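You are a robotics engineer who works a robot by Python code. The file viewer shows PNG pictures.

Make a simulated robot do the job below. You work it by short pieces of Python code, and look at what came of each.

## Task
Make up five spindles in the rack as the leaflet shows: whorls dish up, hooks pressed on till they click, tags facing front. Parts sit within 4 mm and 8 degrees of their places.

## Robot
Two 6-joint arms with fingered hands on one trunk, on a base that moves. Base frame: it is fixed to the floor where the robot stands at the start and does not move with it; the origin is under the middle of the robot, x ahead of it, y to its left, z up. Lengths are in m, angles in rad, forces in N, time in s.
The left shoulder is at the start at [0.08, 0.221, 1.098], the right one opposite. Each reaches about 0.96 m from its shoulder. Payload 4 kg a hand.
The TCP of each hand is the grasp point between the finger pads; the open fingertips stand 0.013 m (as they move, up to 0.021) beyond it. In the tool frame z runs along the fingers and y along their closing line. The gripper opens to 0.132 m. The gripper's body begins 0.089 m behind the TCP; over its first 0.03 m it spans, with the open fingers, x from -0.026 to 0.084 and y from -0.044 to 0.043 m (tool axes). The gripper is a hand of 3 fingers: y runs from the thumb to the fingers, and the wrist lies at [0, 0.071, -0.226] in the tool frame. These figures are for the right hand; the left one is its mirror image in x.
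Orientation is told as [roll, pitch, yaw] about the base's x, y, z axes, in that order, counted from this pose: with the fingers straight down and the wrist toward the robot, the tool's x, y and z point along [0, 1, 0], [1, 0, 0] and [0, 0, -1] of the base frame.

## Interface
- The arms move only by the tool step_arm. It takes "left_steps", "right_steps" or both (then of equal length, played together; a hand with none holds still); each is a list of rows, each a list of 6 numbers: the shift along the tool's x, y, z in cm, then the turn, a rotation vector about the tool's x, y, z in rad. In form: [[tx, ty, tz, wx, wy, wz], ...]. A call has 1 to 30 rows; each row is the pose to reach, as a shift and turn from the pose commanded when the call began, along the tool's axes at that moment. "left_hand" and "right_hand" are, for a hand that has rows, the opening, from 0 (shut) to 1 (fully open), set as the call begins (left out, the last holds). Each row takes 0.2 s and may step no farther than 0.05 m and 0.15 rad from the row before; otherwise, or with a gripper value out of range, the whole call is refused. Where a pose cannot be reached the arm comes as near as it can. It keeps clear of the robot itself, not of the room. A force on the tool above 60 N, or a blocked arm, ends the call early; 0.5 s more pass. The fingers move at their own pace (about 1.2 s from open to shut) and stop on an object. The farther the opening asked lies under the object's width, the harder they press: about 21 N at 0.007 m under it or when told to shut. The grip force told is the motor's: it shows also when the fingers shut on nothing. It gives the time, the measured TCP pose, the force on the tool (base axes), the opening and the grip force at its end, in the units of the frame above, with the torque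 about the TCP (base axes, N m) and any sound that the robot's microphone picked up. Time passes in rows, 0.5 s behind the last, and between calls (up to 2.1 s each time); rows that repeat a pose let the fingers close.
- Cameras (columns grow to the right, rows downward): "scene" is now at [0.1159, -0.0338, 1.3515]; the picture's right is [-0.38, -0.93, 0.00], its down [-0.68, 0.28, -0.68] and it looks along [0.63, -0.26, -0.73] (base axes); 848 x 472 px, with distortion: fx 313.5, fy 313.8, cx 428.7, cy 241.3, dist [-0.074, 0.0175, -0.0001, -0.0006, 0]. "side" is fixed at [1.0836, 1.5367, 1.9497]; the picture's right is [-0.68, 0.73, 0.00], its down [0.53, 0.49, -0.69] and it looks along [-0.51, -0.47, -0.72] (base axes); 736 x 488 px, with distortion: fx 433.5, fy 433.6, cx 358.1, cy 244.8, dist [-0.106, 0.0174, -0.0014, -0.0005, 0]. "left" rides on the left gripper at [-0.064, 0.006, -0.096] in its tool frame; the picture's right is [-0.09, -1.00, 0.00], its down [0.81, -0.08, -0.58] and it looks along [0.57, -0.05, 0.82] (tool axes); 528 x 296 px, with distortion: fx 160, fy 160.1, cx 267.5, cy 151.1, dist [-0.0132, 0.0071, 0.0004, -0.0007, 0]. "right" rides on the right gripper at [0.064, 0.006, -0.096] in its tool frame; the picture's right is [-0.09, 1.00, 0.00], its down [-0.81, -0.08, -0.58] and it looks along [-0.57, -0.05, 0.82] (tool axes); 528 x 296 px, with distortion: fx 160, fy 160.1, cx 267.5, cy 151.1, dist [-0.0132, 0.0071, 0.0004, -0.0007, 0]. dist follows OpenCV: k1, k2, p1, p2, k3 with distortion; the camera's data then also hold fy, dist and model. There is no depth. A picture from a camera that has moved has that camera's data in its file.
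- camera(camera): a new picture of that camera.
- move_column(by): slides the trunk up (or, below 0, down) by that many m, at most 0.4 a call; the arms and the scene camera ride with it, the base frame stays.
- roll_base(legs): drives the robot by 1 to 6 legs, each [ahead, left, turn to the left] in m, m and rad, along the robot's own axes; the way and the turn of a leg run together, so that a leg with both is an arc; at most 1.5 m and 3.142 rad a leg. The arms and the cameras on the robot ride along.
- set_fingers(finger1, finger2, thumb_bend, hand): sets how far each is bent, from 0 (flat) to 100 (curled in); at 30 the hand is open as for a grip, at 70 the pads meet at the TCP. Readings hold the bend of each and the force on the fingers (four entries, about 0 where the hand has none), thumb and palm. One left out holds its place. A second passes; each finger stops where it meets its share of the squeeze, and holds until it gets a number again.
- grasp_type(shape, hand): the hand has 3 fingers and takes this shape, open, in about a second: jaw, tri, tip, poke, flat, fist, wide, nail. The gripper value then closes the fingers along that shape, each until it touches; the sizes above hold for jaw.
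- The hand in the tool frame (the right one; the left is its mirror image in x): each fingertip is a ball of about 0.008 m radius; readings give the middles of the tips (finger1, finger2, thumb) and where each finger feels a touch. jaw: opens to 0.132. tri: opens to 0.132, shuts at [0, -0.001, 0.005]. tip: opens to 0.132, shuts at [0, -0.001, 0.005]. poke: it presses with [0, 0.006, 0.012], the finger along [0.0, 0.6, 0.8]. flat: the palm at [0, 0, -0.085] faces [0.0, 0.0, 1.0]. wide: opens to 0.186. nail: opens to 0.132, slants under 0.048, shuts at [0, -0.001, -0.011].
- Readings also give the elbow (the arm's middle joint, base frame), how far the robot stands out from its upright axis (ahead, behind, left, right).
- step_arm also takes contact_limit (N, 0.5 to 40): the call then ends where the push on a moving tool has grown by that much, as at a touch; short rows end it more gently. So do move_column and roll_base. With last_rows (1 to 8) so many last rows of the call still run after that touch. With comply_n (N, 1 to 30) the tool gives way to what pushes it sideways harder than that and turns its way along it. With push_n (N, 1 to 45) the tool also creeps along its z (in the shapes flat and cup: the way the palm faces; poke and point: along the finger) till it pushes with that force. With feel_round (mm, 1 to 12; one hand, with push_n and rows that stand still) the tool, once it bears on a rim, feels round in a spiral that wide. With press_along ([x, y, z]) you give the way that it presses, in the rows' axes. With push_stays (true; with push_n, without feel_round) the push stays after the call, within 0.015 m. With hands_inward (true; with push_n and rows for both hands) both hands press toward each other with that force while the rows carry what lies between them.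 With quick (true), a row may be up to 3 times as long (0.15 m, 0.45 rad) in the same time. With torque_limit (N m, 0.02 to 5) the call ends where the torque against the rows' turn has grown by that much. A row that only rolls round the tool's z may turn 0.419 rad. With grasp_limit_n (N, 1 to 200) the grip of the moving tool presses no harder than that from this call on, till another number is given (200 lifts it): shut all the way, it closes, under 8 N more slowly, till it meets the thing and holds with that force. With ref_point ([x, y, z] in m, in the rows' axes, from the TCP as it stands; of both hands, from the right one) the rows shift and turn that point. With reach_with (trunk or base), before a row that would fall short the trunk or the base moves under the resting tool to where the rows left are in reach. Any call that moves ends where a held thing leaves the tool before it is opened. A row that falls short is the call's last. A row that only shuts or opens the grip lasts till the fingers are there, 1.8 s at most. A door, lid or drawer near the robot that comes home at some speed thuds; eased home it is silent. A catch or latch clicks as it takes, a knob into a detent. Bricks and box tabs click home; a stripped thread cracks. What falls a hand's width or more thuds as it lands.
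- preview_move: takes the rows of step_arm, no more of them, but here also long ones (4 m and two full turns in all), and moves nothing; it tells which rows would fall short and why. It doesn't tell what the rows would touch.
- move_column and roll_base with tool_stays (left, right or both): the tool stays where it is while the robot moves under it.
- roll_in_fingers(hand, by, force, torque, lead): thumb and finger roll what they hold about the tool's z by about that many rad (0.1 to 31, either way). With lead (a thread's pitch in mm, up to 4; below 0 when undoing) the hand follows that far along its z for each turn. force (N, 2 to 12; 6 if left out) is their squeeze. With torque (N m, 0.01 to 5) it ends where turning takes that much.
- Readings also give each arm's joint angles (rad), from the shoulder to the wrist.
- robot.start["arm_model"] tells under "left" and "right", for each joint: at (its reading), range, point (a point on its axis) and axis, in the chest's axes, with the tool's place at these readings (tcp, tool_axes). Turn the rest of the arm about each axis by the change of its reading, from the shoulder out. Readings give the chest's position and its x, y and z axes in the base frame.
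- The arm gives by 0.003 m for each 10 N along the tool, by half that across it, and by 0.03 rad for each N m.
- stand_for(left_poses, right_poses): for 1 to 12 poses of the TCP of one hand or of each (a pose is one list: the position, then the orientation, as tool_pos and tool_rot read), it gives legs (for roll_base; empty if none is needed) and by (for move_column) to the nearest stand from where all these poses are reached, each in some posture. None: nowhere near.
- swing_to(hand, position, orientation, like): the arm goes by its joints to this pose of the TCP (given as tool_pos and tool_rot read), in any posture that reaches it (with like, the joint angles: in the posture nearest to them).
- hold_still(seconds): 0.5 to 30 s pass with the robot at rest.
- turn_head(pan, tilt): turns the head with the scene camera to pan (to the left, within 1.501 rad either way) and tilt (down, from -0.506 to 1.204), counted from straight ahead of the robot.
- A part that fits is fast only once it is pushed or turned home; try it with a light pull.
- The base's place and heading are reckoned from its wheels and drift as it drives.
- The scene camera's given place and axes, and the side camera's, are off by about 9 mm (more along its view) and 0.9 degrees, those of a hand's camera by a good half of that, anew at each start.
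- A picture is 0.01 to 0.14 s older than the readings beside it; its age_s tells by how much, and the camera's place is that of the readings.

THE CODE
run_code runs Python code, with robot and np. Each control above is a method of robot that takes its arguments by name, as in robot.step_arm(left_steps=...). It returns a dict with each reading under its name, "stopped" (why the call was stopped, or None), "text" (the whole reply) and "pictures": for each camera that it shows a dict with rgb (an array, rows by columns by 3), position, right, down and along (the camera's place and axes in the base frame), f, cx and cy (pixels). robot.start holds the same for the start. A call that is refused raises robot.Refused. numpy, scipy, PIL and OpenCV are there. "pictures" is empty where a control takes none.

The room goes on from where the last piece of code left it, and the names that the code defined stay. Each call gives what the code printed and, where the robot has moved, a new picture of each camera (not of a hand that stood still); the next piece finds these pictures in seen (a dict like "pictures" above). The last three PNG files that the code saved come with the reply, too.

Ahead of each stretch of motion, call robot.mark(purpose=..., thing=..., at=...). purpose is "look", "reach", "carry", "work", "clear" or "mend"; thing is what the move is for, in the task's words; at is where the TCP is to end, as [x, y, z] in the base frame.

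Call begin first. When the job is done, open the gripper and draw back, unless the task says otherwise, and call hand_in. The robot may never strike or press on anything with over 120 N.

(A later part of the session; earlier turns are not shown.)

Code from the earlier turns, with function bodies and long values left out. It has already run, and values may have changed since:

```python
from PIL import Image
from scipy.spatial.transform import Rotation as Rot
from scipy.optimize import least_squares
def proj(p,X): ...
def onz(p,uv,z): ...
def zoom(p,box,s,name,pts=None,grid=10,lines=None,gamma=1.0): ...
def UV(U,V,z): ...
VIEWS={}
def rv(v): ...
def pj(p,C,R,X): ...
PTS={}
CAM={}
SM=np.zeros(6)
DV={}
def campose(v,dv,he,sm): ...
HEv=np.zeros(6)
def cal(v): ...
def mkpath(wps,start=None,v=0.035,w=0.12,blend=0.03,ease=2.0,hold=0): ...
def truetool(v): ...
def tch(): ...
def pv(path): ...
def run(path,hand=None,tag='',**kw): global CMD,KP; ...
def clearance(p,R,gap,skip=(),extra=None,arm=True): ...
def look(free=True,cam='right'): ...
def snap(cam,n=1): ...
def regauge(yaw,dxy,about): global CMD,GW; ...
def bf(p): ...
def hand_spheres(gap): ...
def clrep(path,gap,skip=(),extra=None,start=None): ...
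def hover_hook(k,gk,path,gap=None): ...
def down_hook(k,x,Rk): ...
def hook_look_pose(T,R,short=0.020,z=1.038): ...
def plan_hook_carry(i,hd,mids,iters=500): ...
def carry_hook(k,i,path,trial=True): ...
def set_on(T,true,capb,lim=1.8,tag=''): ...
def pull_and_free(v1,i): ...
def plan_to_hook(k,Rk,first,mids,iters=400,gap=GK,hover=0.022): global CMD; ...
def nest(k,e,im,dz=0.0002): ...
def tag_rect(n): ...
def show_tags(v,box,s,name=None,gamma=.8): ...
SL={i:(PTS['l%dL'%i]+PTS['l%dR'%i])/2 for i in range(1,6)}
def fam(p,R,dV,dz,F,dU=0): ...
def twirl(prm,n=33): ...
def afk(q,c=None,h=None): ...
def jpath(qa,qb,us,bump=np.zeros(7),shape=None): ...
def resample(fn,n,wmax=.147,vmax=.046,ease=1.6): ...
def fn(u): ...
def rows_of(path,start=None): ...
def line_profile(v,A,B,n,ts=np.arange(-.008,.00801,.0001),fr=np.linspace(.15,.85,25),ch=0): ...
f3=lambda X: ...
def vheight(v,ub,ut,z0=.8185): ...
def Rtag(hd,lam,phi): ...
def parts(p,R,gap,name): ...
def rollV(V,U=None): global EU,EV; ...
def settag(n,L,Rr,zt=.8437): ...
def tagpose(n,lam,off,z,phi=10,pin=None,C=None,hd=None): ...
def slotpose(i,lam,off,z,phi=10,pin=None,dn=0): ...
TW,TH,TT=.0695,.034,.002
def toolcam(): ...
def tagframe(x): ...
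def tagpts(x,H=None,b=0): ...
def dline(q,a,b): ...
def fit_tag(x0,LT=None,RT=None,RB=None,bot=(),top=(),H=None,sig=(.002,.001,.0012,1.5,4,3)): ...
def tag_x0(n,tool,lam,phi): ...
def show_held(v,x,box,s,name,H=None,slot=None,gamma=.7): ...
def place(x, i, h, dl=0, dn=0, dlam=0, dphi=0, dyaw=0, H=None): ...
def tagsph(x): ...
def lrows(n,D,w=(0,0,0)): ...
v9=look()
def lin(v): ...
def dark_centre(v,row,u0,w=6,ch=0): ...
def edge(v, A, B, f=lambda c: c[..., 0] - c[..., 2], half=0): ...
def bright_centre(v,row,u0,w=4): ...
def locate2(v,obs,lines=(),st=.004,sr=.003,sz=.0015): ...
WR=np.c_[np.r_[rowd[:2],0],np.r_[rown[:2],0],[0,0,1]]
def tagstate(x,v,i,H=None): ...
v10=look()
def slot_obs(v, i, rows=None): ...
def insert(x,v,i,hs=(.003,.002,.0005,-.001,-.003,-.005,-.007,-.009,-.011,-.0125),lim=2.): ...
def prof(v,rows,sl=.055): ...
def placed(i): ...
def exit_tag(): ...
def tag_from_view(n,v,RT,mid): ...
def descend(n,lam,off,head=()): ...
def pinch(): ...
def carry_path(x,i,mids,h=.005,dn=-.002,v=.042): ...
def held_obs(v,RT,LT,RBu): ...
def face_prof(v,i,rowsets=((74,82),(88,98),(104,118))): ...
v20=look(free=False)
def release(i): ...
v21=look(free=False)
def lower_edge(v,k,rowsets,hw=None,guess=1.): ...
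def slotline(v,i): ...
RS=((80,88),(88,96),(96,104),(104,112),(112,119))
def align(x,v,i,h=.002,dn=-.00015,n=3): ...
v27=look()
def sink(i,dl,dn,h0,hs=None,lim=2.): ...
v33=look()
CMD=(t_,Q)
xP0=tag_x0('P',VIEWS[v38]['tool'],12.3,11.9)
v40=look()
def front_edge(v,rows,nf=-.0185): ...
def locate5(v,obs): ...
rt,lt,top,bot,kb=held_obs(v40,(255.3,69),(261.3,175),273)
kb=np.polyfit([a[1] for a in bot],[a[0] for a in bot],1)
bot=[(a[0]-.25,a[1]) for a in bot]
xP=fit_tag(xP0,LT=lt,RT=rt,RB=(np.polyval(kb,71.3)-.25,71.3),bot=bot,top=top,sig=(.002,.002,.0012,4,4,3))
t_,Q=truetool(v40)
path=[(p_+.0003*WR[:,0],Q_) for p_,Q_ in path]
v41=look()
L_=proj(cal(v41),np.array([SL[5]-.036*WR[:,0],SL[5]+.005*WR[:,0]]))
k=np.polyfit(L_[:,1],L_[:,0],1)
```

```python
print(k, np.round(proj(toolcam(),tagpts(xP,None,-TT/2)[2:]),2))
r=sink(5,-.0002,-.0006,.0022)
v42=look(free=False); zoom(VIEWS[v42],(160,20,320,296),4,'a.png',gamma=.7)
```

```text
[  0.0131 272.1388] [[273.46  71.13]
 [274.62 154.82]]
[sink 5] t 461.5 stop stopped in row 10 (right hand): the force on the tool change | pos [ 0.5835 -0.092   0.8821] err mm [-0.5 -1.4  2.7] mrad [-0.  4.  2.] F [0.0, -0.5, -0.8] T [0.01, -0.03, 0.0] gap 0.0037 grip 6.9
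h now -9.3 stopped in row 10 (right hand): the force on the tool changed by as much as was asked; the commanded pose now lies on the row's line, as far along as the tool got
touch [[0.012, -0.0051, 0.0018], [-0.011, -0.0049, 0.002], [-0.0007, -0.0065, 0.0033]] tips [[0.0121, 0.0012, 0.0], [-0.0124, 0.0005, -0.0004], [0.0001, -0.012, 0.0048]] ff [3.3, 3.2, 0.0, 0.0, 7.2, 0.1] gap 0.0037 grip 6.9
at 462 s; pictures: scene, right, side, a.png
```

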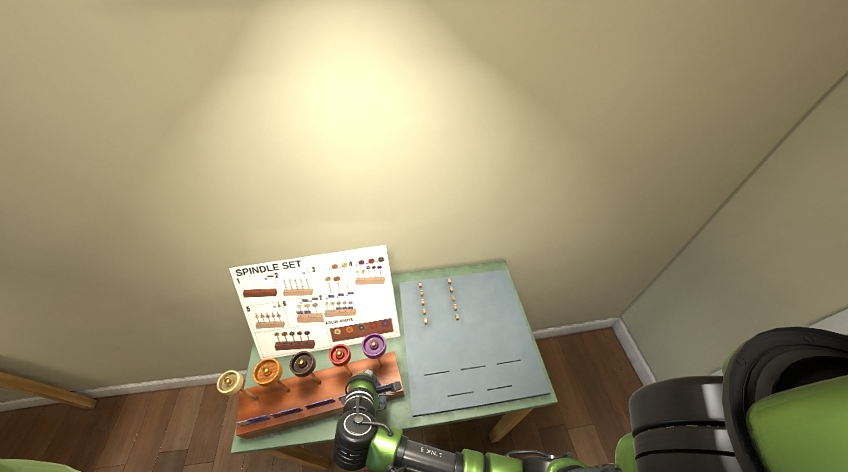

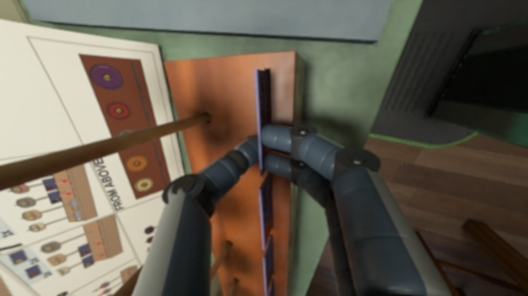

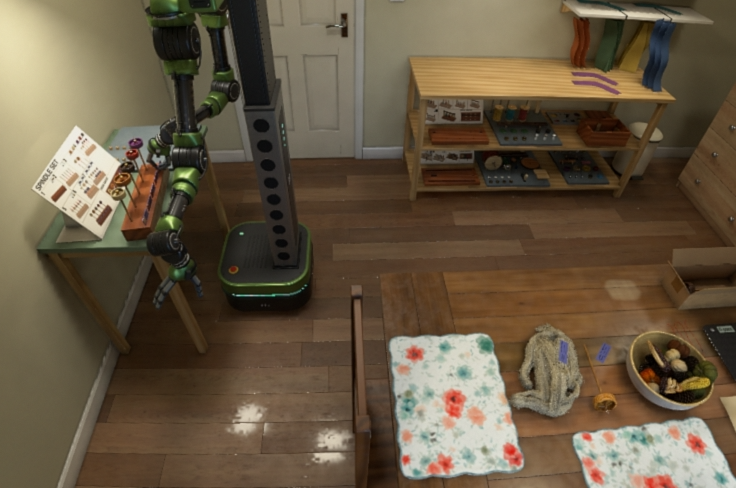

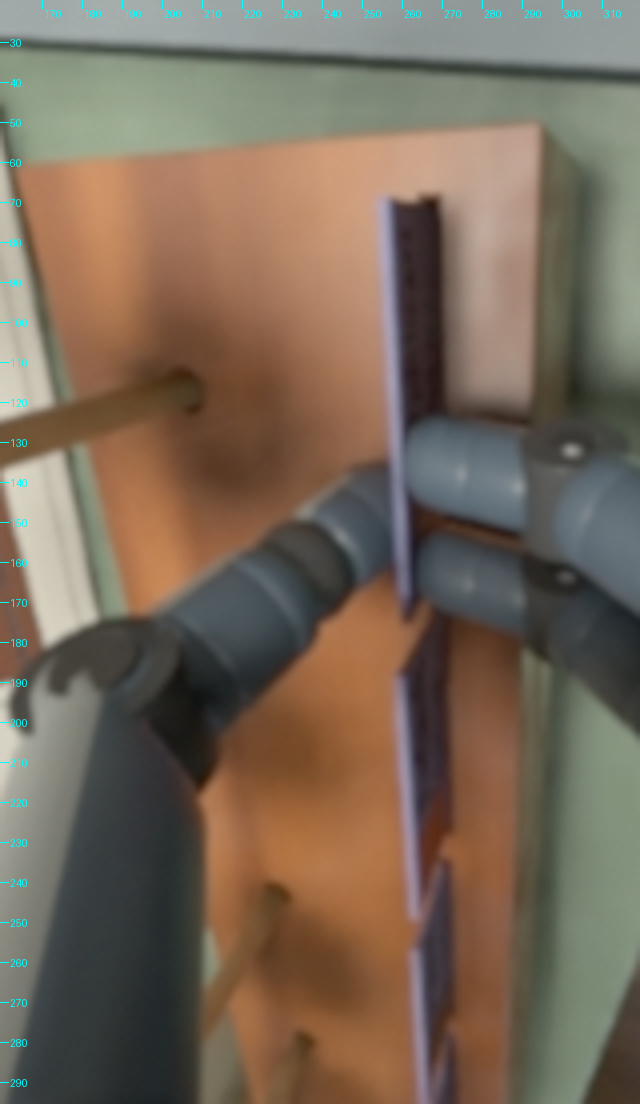

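```python
ff=release(5); assert max(ff)<.6
v43=look(free=False); zoom(VIEWS[v43],(200,30,320,296),4,'c.png',gamma=.7)
e_=exit_tag(); print(f3(e_[-1][0]))
mid=(UV(.435,.30,.925),Rtag(-39,11,20)); fin=(UV(.375,.20,.975),Rtag(-42,8,16))
p1=e_+[((e_[-1][0]+mid[0])/2,e_[-1][1]),mid]
p2=mkpath([fin],start=mid,v=.025,w=.08,ease=2.,hold=2)
c=clrep(p1,.02); c2=clrep(p2,.132,start=mid); txt=pv(p1+p2); print(txt,len(p2))
assert 'every' in txt and c[5:].min()>.008 and c2.min()>.005
robot.mark(purpose='clear',thing='purple tag',at=bf(fin[0]))
r=run(p1,tag='off P')
if not r['stopped']: r=run(p2,hand=1.0,tag='back',grasp_limit_n=200)
v44=look(); s44=look(cam='scene'); Image.fromarray(VIEWS[v44]['rgb']).resize((1584,888),Image.BICUBIC).save('a.png'); zoom(VIEWS[s44],(205,235,425,450),5,'b.png')
```

```text
[72.0, 72.0, 62.0] [0.25, -0.17, 0.1]
touch None tips [[0.0116, 0.0039, 0.003], [-0.0122, 0.0038, 0.003], [-0.0004, -0.0236, 0.0041]] ff [0.0, 0.0, 0.1, 0.1, 0.0, 0.1] gap 0.0151 grip 0.0
[0.46  0.337 0.913]
-2rack 0rack 2t5 5t5 10t5 15t5 22wP | margin 0.58 elbow -0.146 rows 7
16wP 19wP 27wP 42wP 60wP 79wP 98wP 114wP 123wP 125wP | margin 0.20 elbow -0.188 rows 10
every row is in reach 10
[off P] t 464.6 stop  | pos [ 0.5198 -0.0972  0.9258] err mm [ 0.1 -1.8  0.8] mrad [-0. -2. -1.] F [0.0, 0.7, 0.6] T [-0.03, 0.0, 0.0] gap 0.0157 grip 0.0
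[back] t 466.6 stop  | pos [ 0.406  -0.1233  0.9723] err mm [-0.6  0.4 -2.7] mrad [-2.  1.  1.] F [-0.1, -0.3, -0.3] T [-0.06, 0.02, -0.04] gap 0.1317 grip 0.0
at 467 s; pictures: scene, right, side, c.png, a.png, b.png
```

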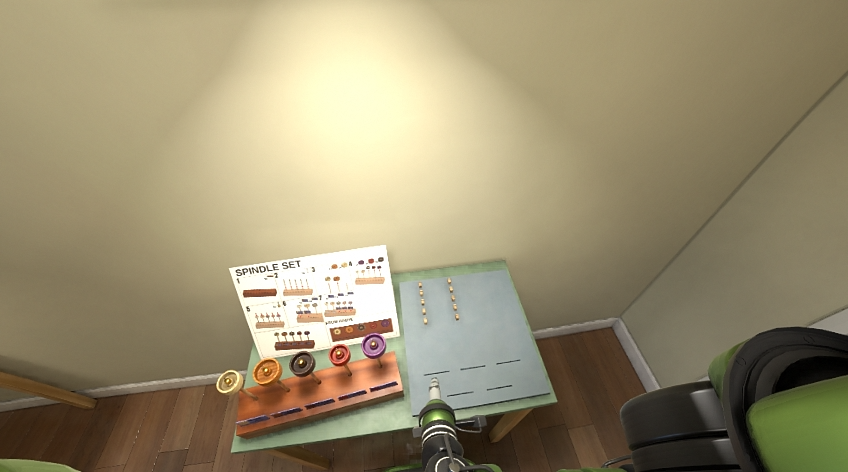

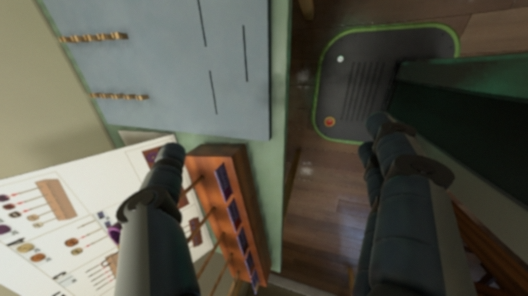

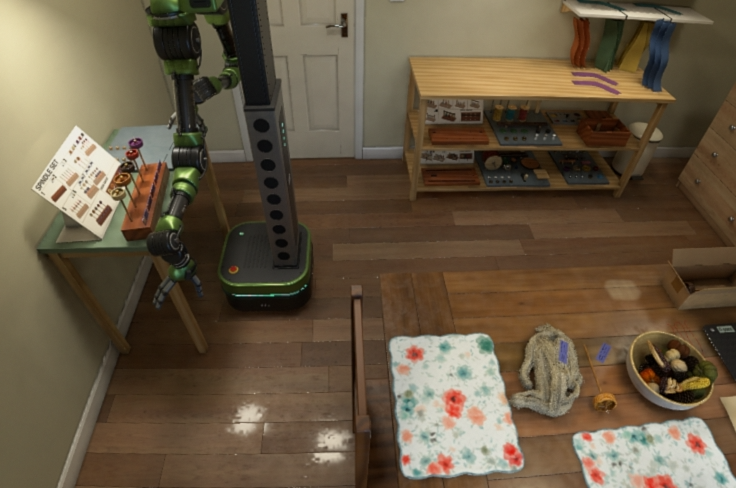

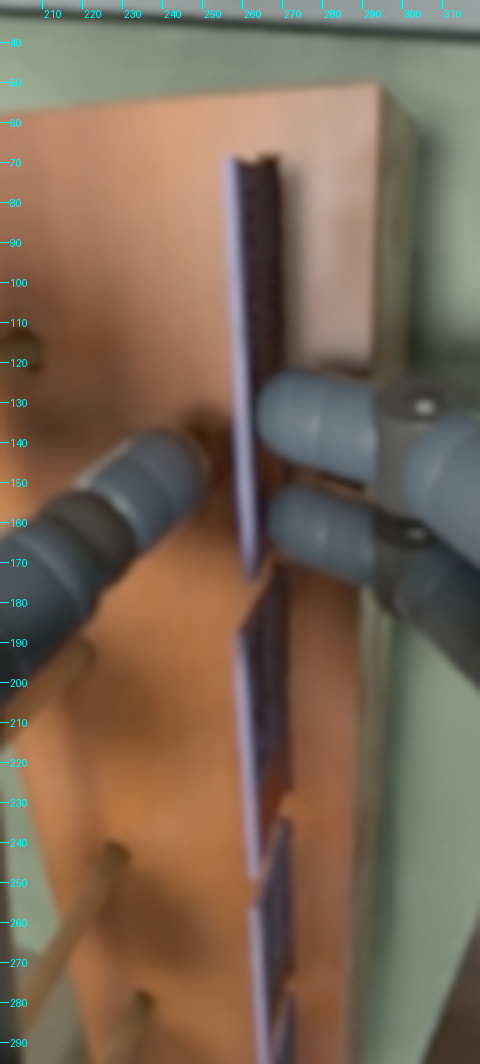

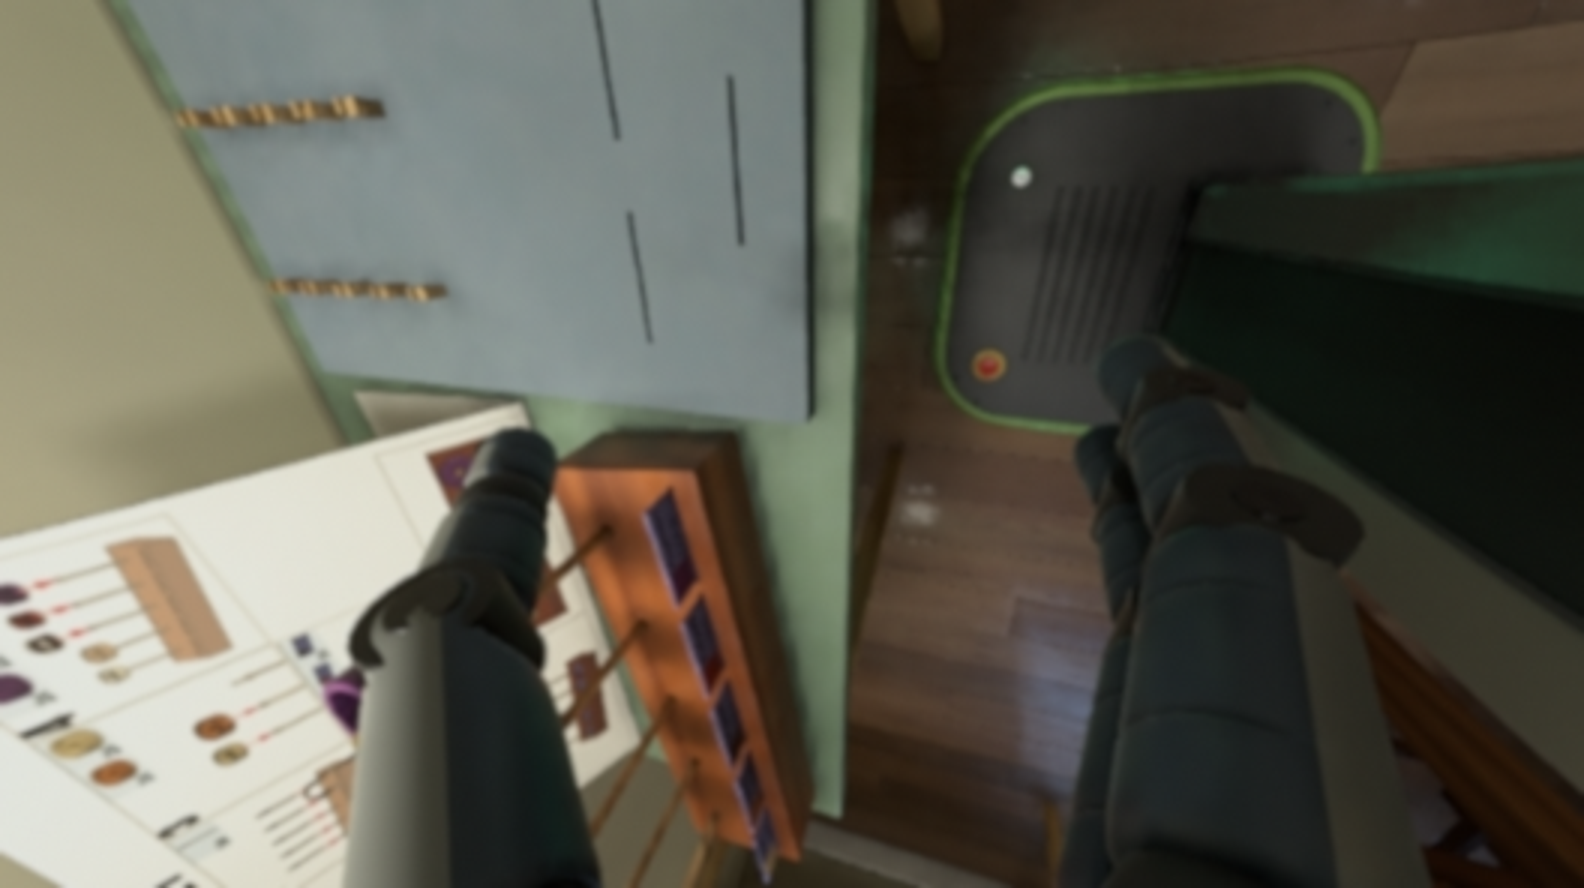

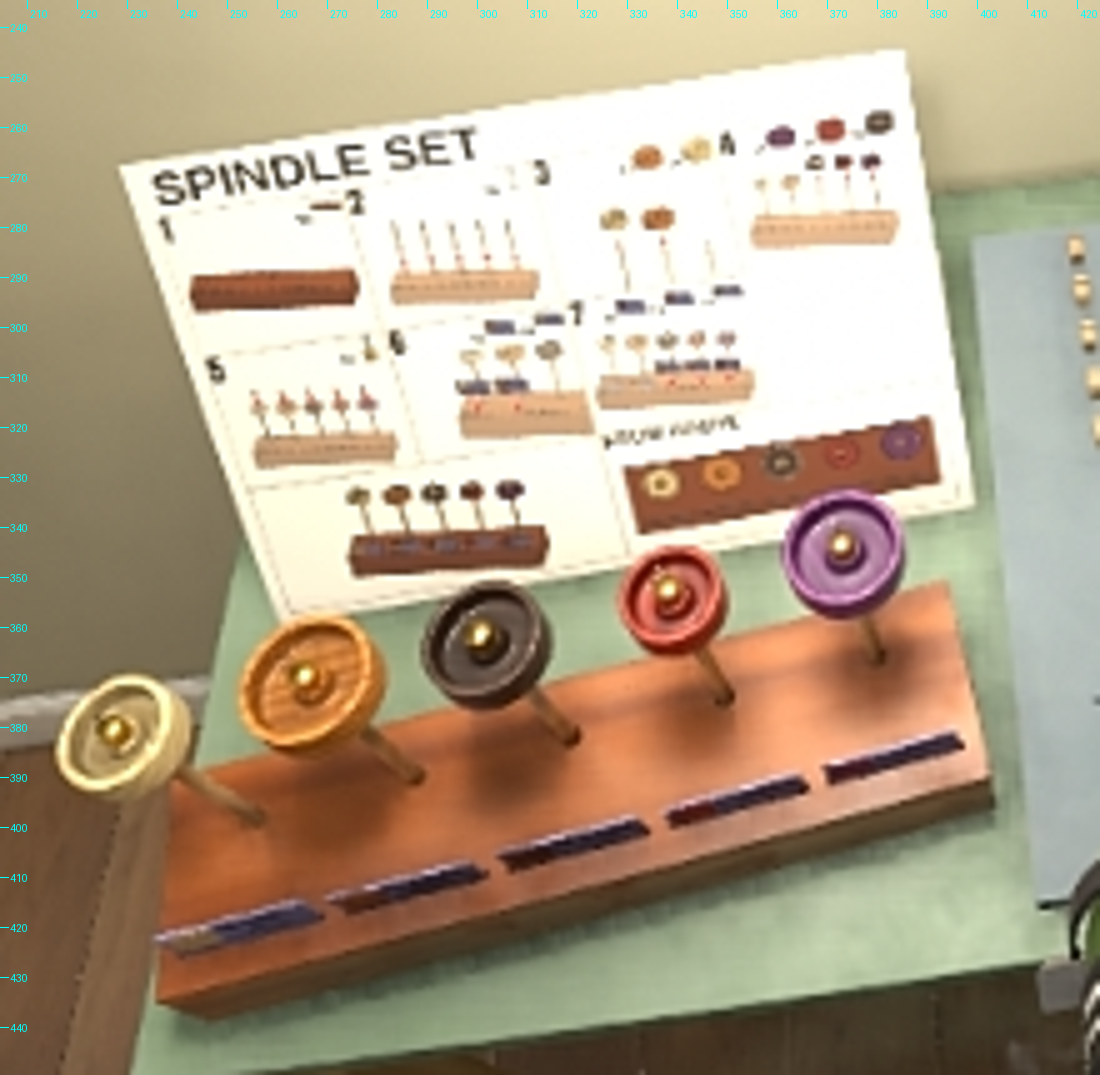

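```python
locate5(v43,{'h5':((206,117),1.2),'h3':((228.5,243.5),1.2),'h2':((235.5,279.5),1.2),'l5R':((266.9,68),.5)})
for nm,rows,u0 in (('P',(75,110),(257.2,259)),('R',(195,240),(259.8,262.5)),('W',(262,290),(263.3,265))):
    nn=[round(1000*(onz(cal(v43),(bright_centre(v43,row,u)[0],row),SL[3][2]+.0257)-SL[3])@WR[:,1],1) for row,u in zip(rows,u0)]; print(nm,'top edge behind slot, mm',nn)
for nm,rows,u0 in (('C',(80,170),(252.6,260.3)),('M',(215,238),(262.6,265))):
    nn=[round(1000*(onz(cal(v20),(bright_centre(v21,row,u)[0],row),SL[3][2]+.0257)-SL[3])@WR[:,1],1) for row,u in zip(rows,u0)]; print(nm,'top edge behind slot, mm',nn)
# scene camera fitted to the rack, then whorl rims of exactly upright spindles drawn over the picture
p=cal(s44); obs={'rFL':(235.6,434.8),'rFR':(402.8,389.3),'rBR':(393.8,350.6),'h1':(255.8,398),'h2':(287.6,389.8),'h3':(319,382.2),'h4':(349.8,374),'h5':(380.2,366)}
def cam2(y):
    q_=dict(p); q_['position']=p['position']+y[:3]
    for k_ in ('right','down','along'): q_[k_]=rv(y[3:])@p[k_]
    return q_
s=least_squares(lambda y:np.r_[((proj(cam2(y),np.array([PTS[k_] for k_ in obs]))-np.array(list(obs.values())))/.5).ravel(),y/np.array([.003]*3+[.004]*3)],np.zeros(6),x_scale=.001); q_=cam2(s.x); print(np.round(1000*s.x,1),np.round(s.fun[:16]*.5,1))
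a=np.linspace(0,2*np.pi,50); L=[proj(q_,np.c_[PTS['h%d'%i][0]+r_*np.cos(a),PTS['h%d'%i][1]+r_*np.sin(a),np.full(50,1.0055)]) for i,r_ in zip(range(1,6),(.0245,.0295,.0265,.0228,.0278))]
zoom(VIEWS[s44],(208,322,412,445),7,'a.png',lines=L)
zoom(VIEWS[v44],(190,140,290,296),7,'b.png',gamma=.6)
zoom(snap('side',3),(95,125,185,245),9,'c.png',gamma=.75)
```

```text
res [0.1, 0.2, 0.6, -1.0, 0.4, -0.6, -0.4, -0.1, -0.6, -0.6, 0.3, 0.2, 0.3, -0.0, 0.9, 0.4, -0.0, -0.3, -0.2, -0.2, -0.1, 0.3, 0.1] true-cmd (l,n,z) mm [ 0.1 -0.7 -1.5] mrad [ 0.3 -1.2  2.3]
P top edge behind slot, mm [np.float64(-2.3), np.float64(-2.4)]
R top edge behind slot, mm [np.float64(0.4), np.float64(0.1)]
W top edge behind slot, mm [np.float64(0.5), np.float64(0.8)]
C top edge behind slot, mm [np.float64(0.5), np.float64(1.2)]
M top edge behind slot, mm [np.float64(2.8), np.float64(2.7)]
[ 0.3  0.3 -1.2  0.5  0.5 -1.1] [-0.2 -0.1 -0.2  0.2  0.2 -0.   0.2  0.   0.2  0.2  0.1 -0.2  0.  -0.  -0.3 -0. ]
at 467 s; pictures: a.png, b.png, c.png
```

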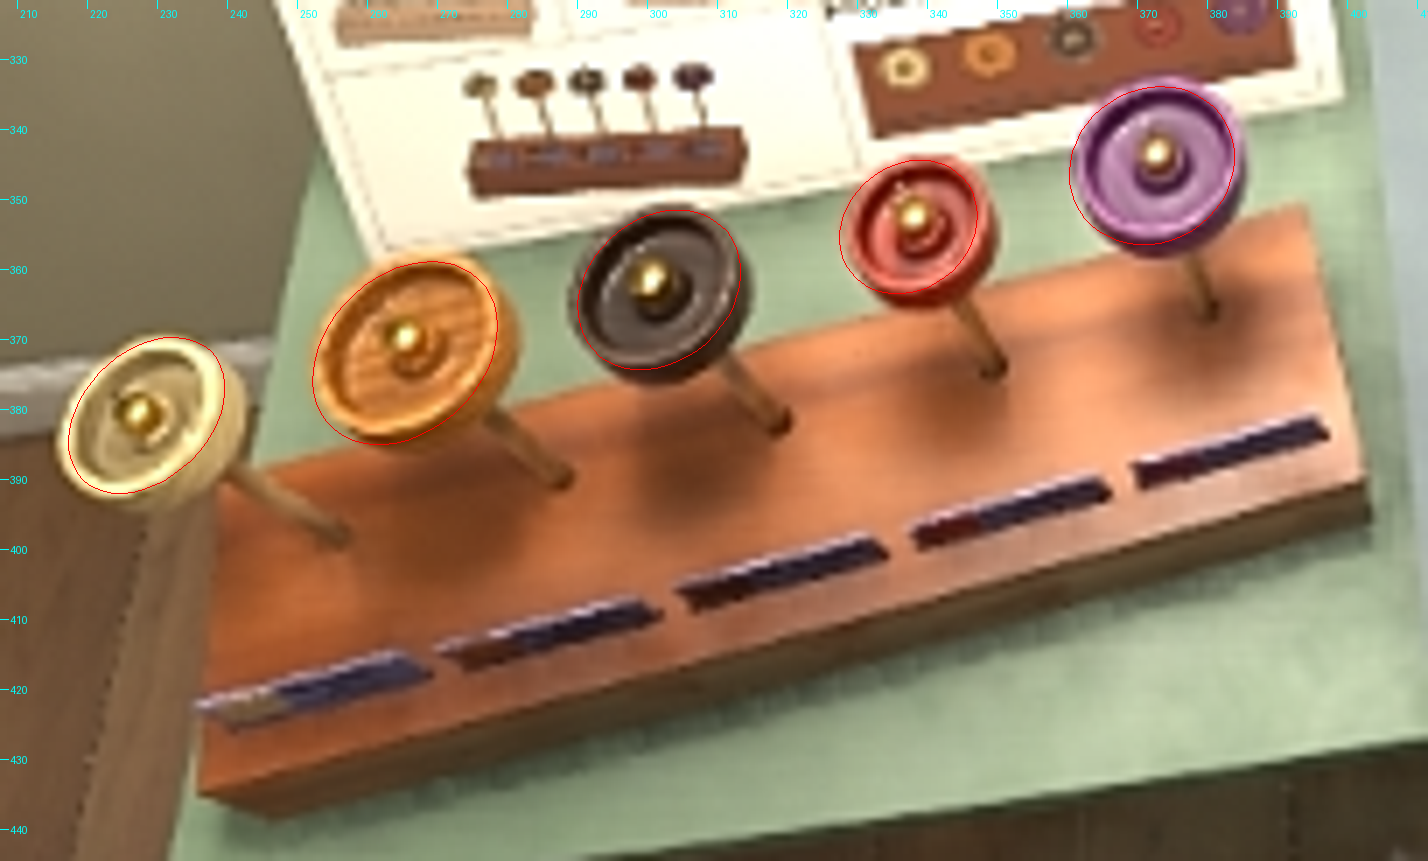

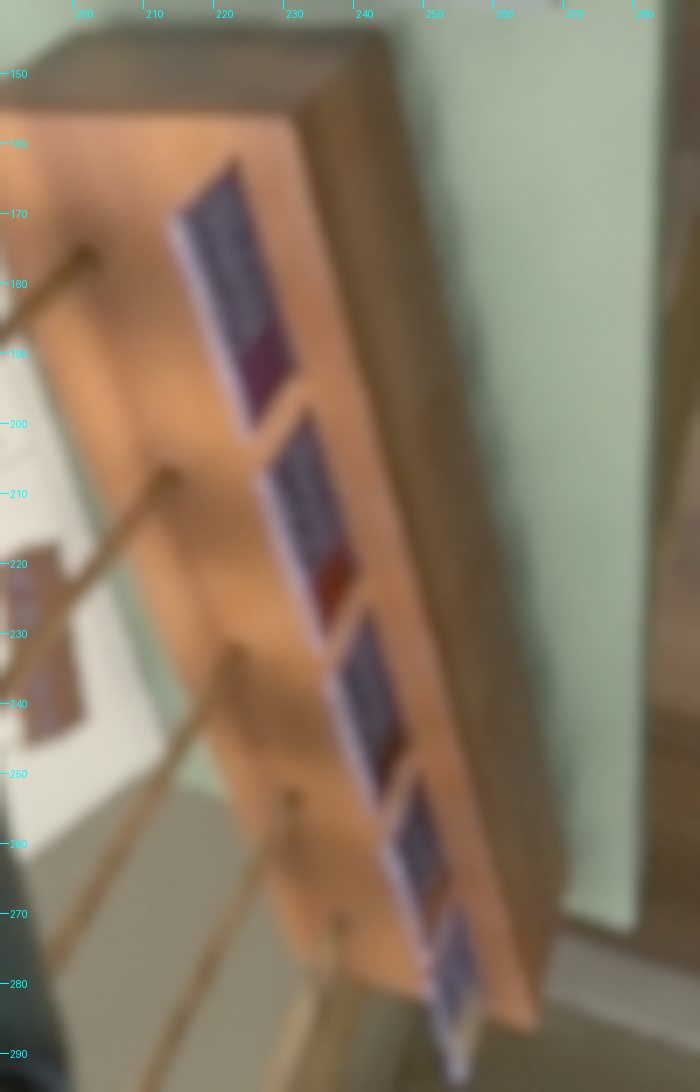

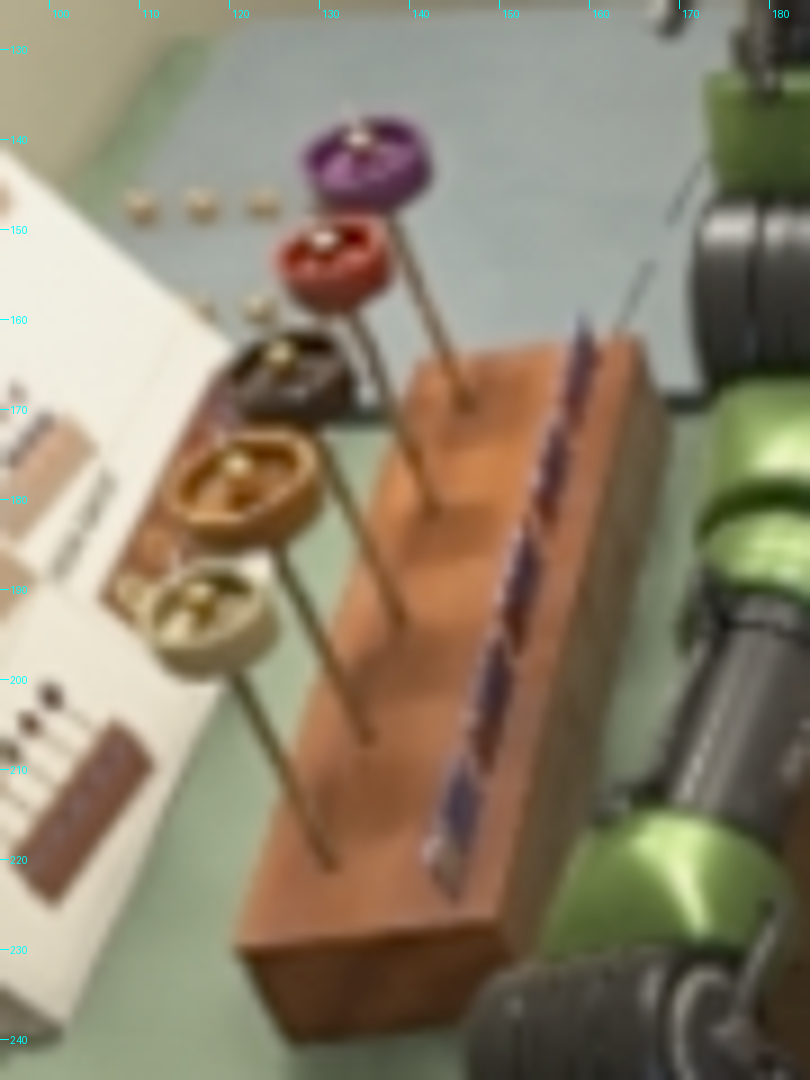

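Request:
hand_in()

```text
Handed in.
```

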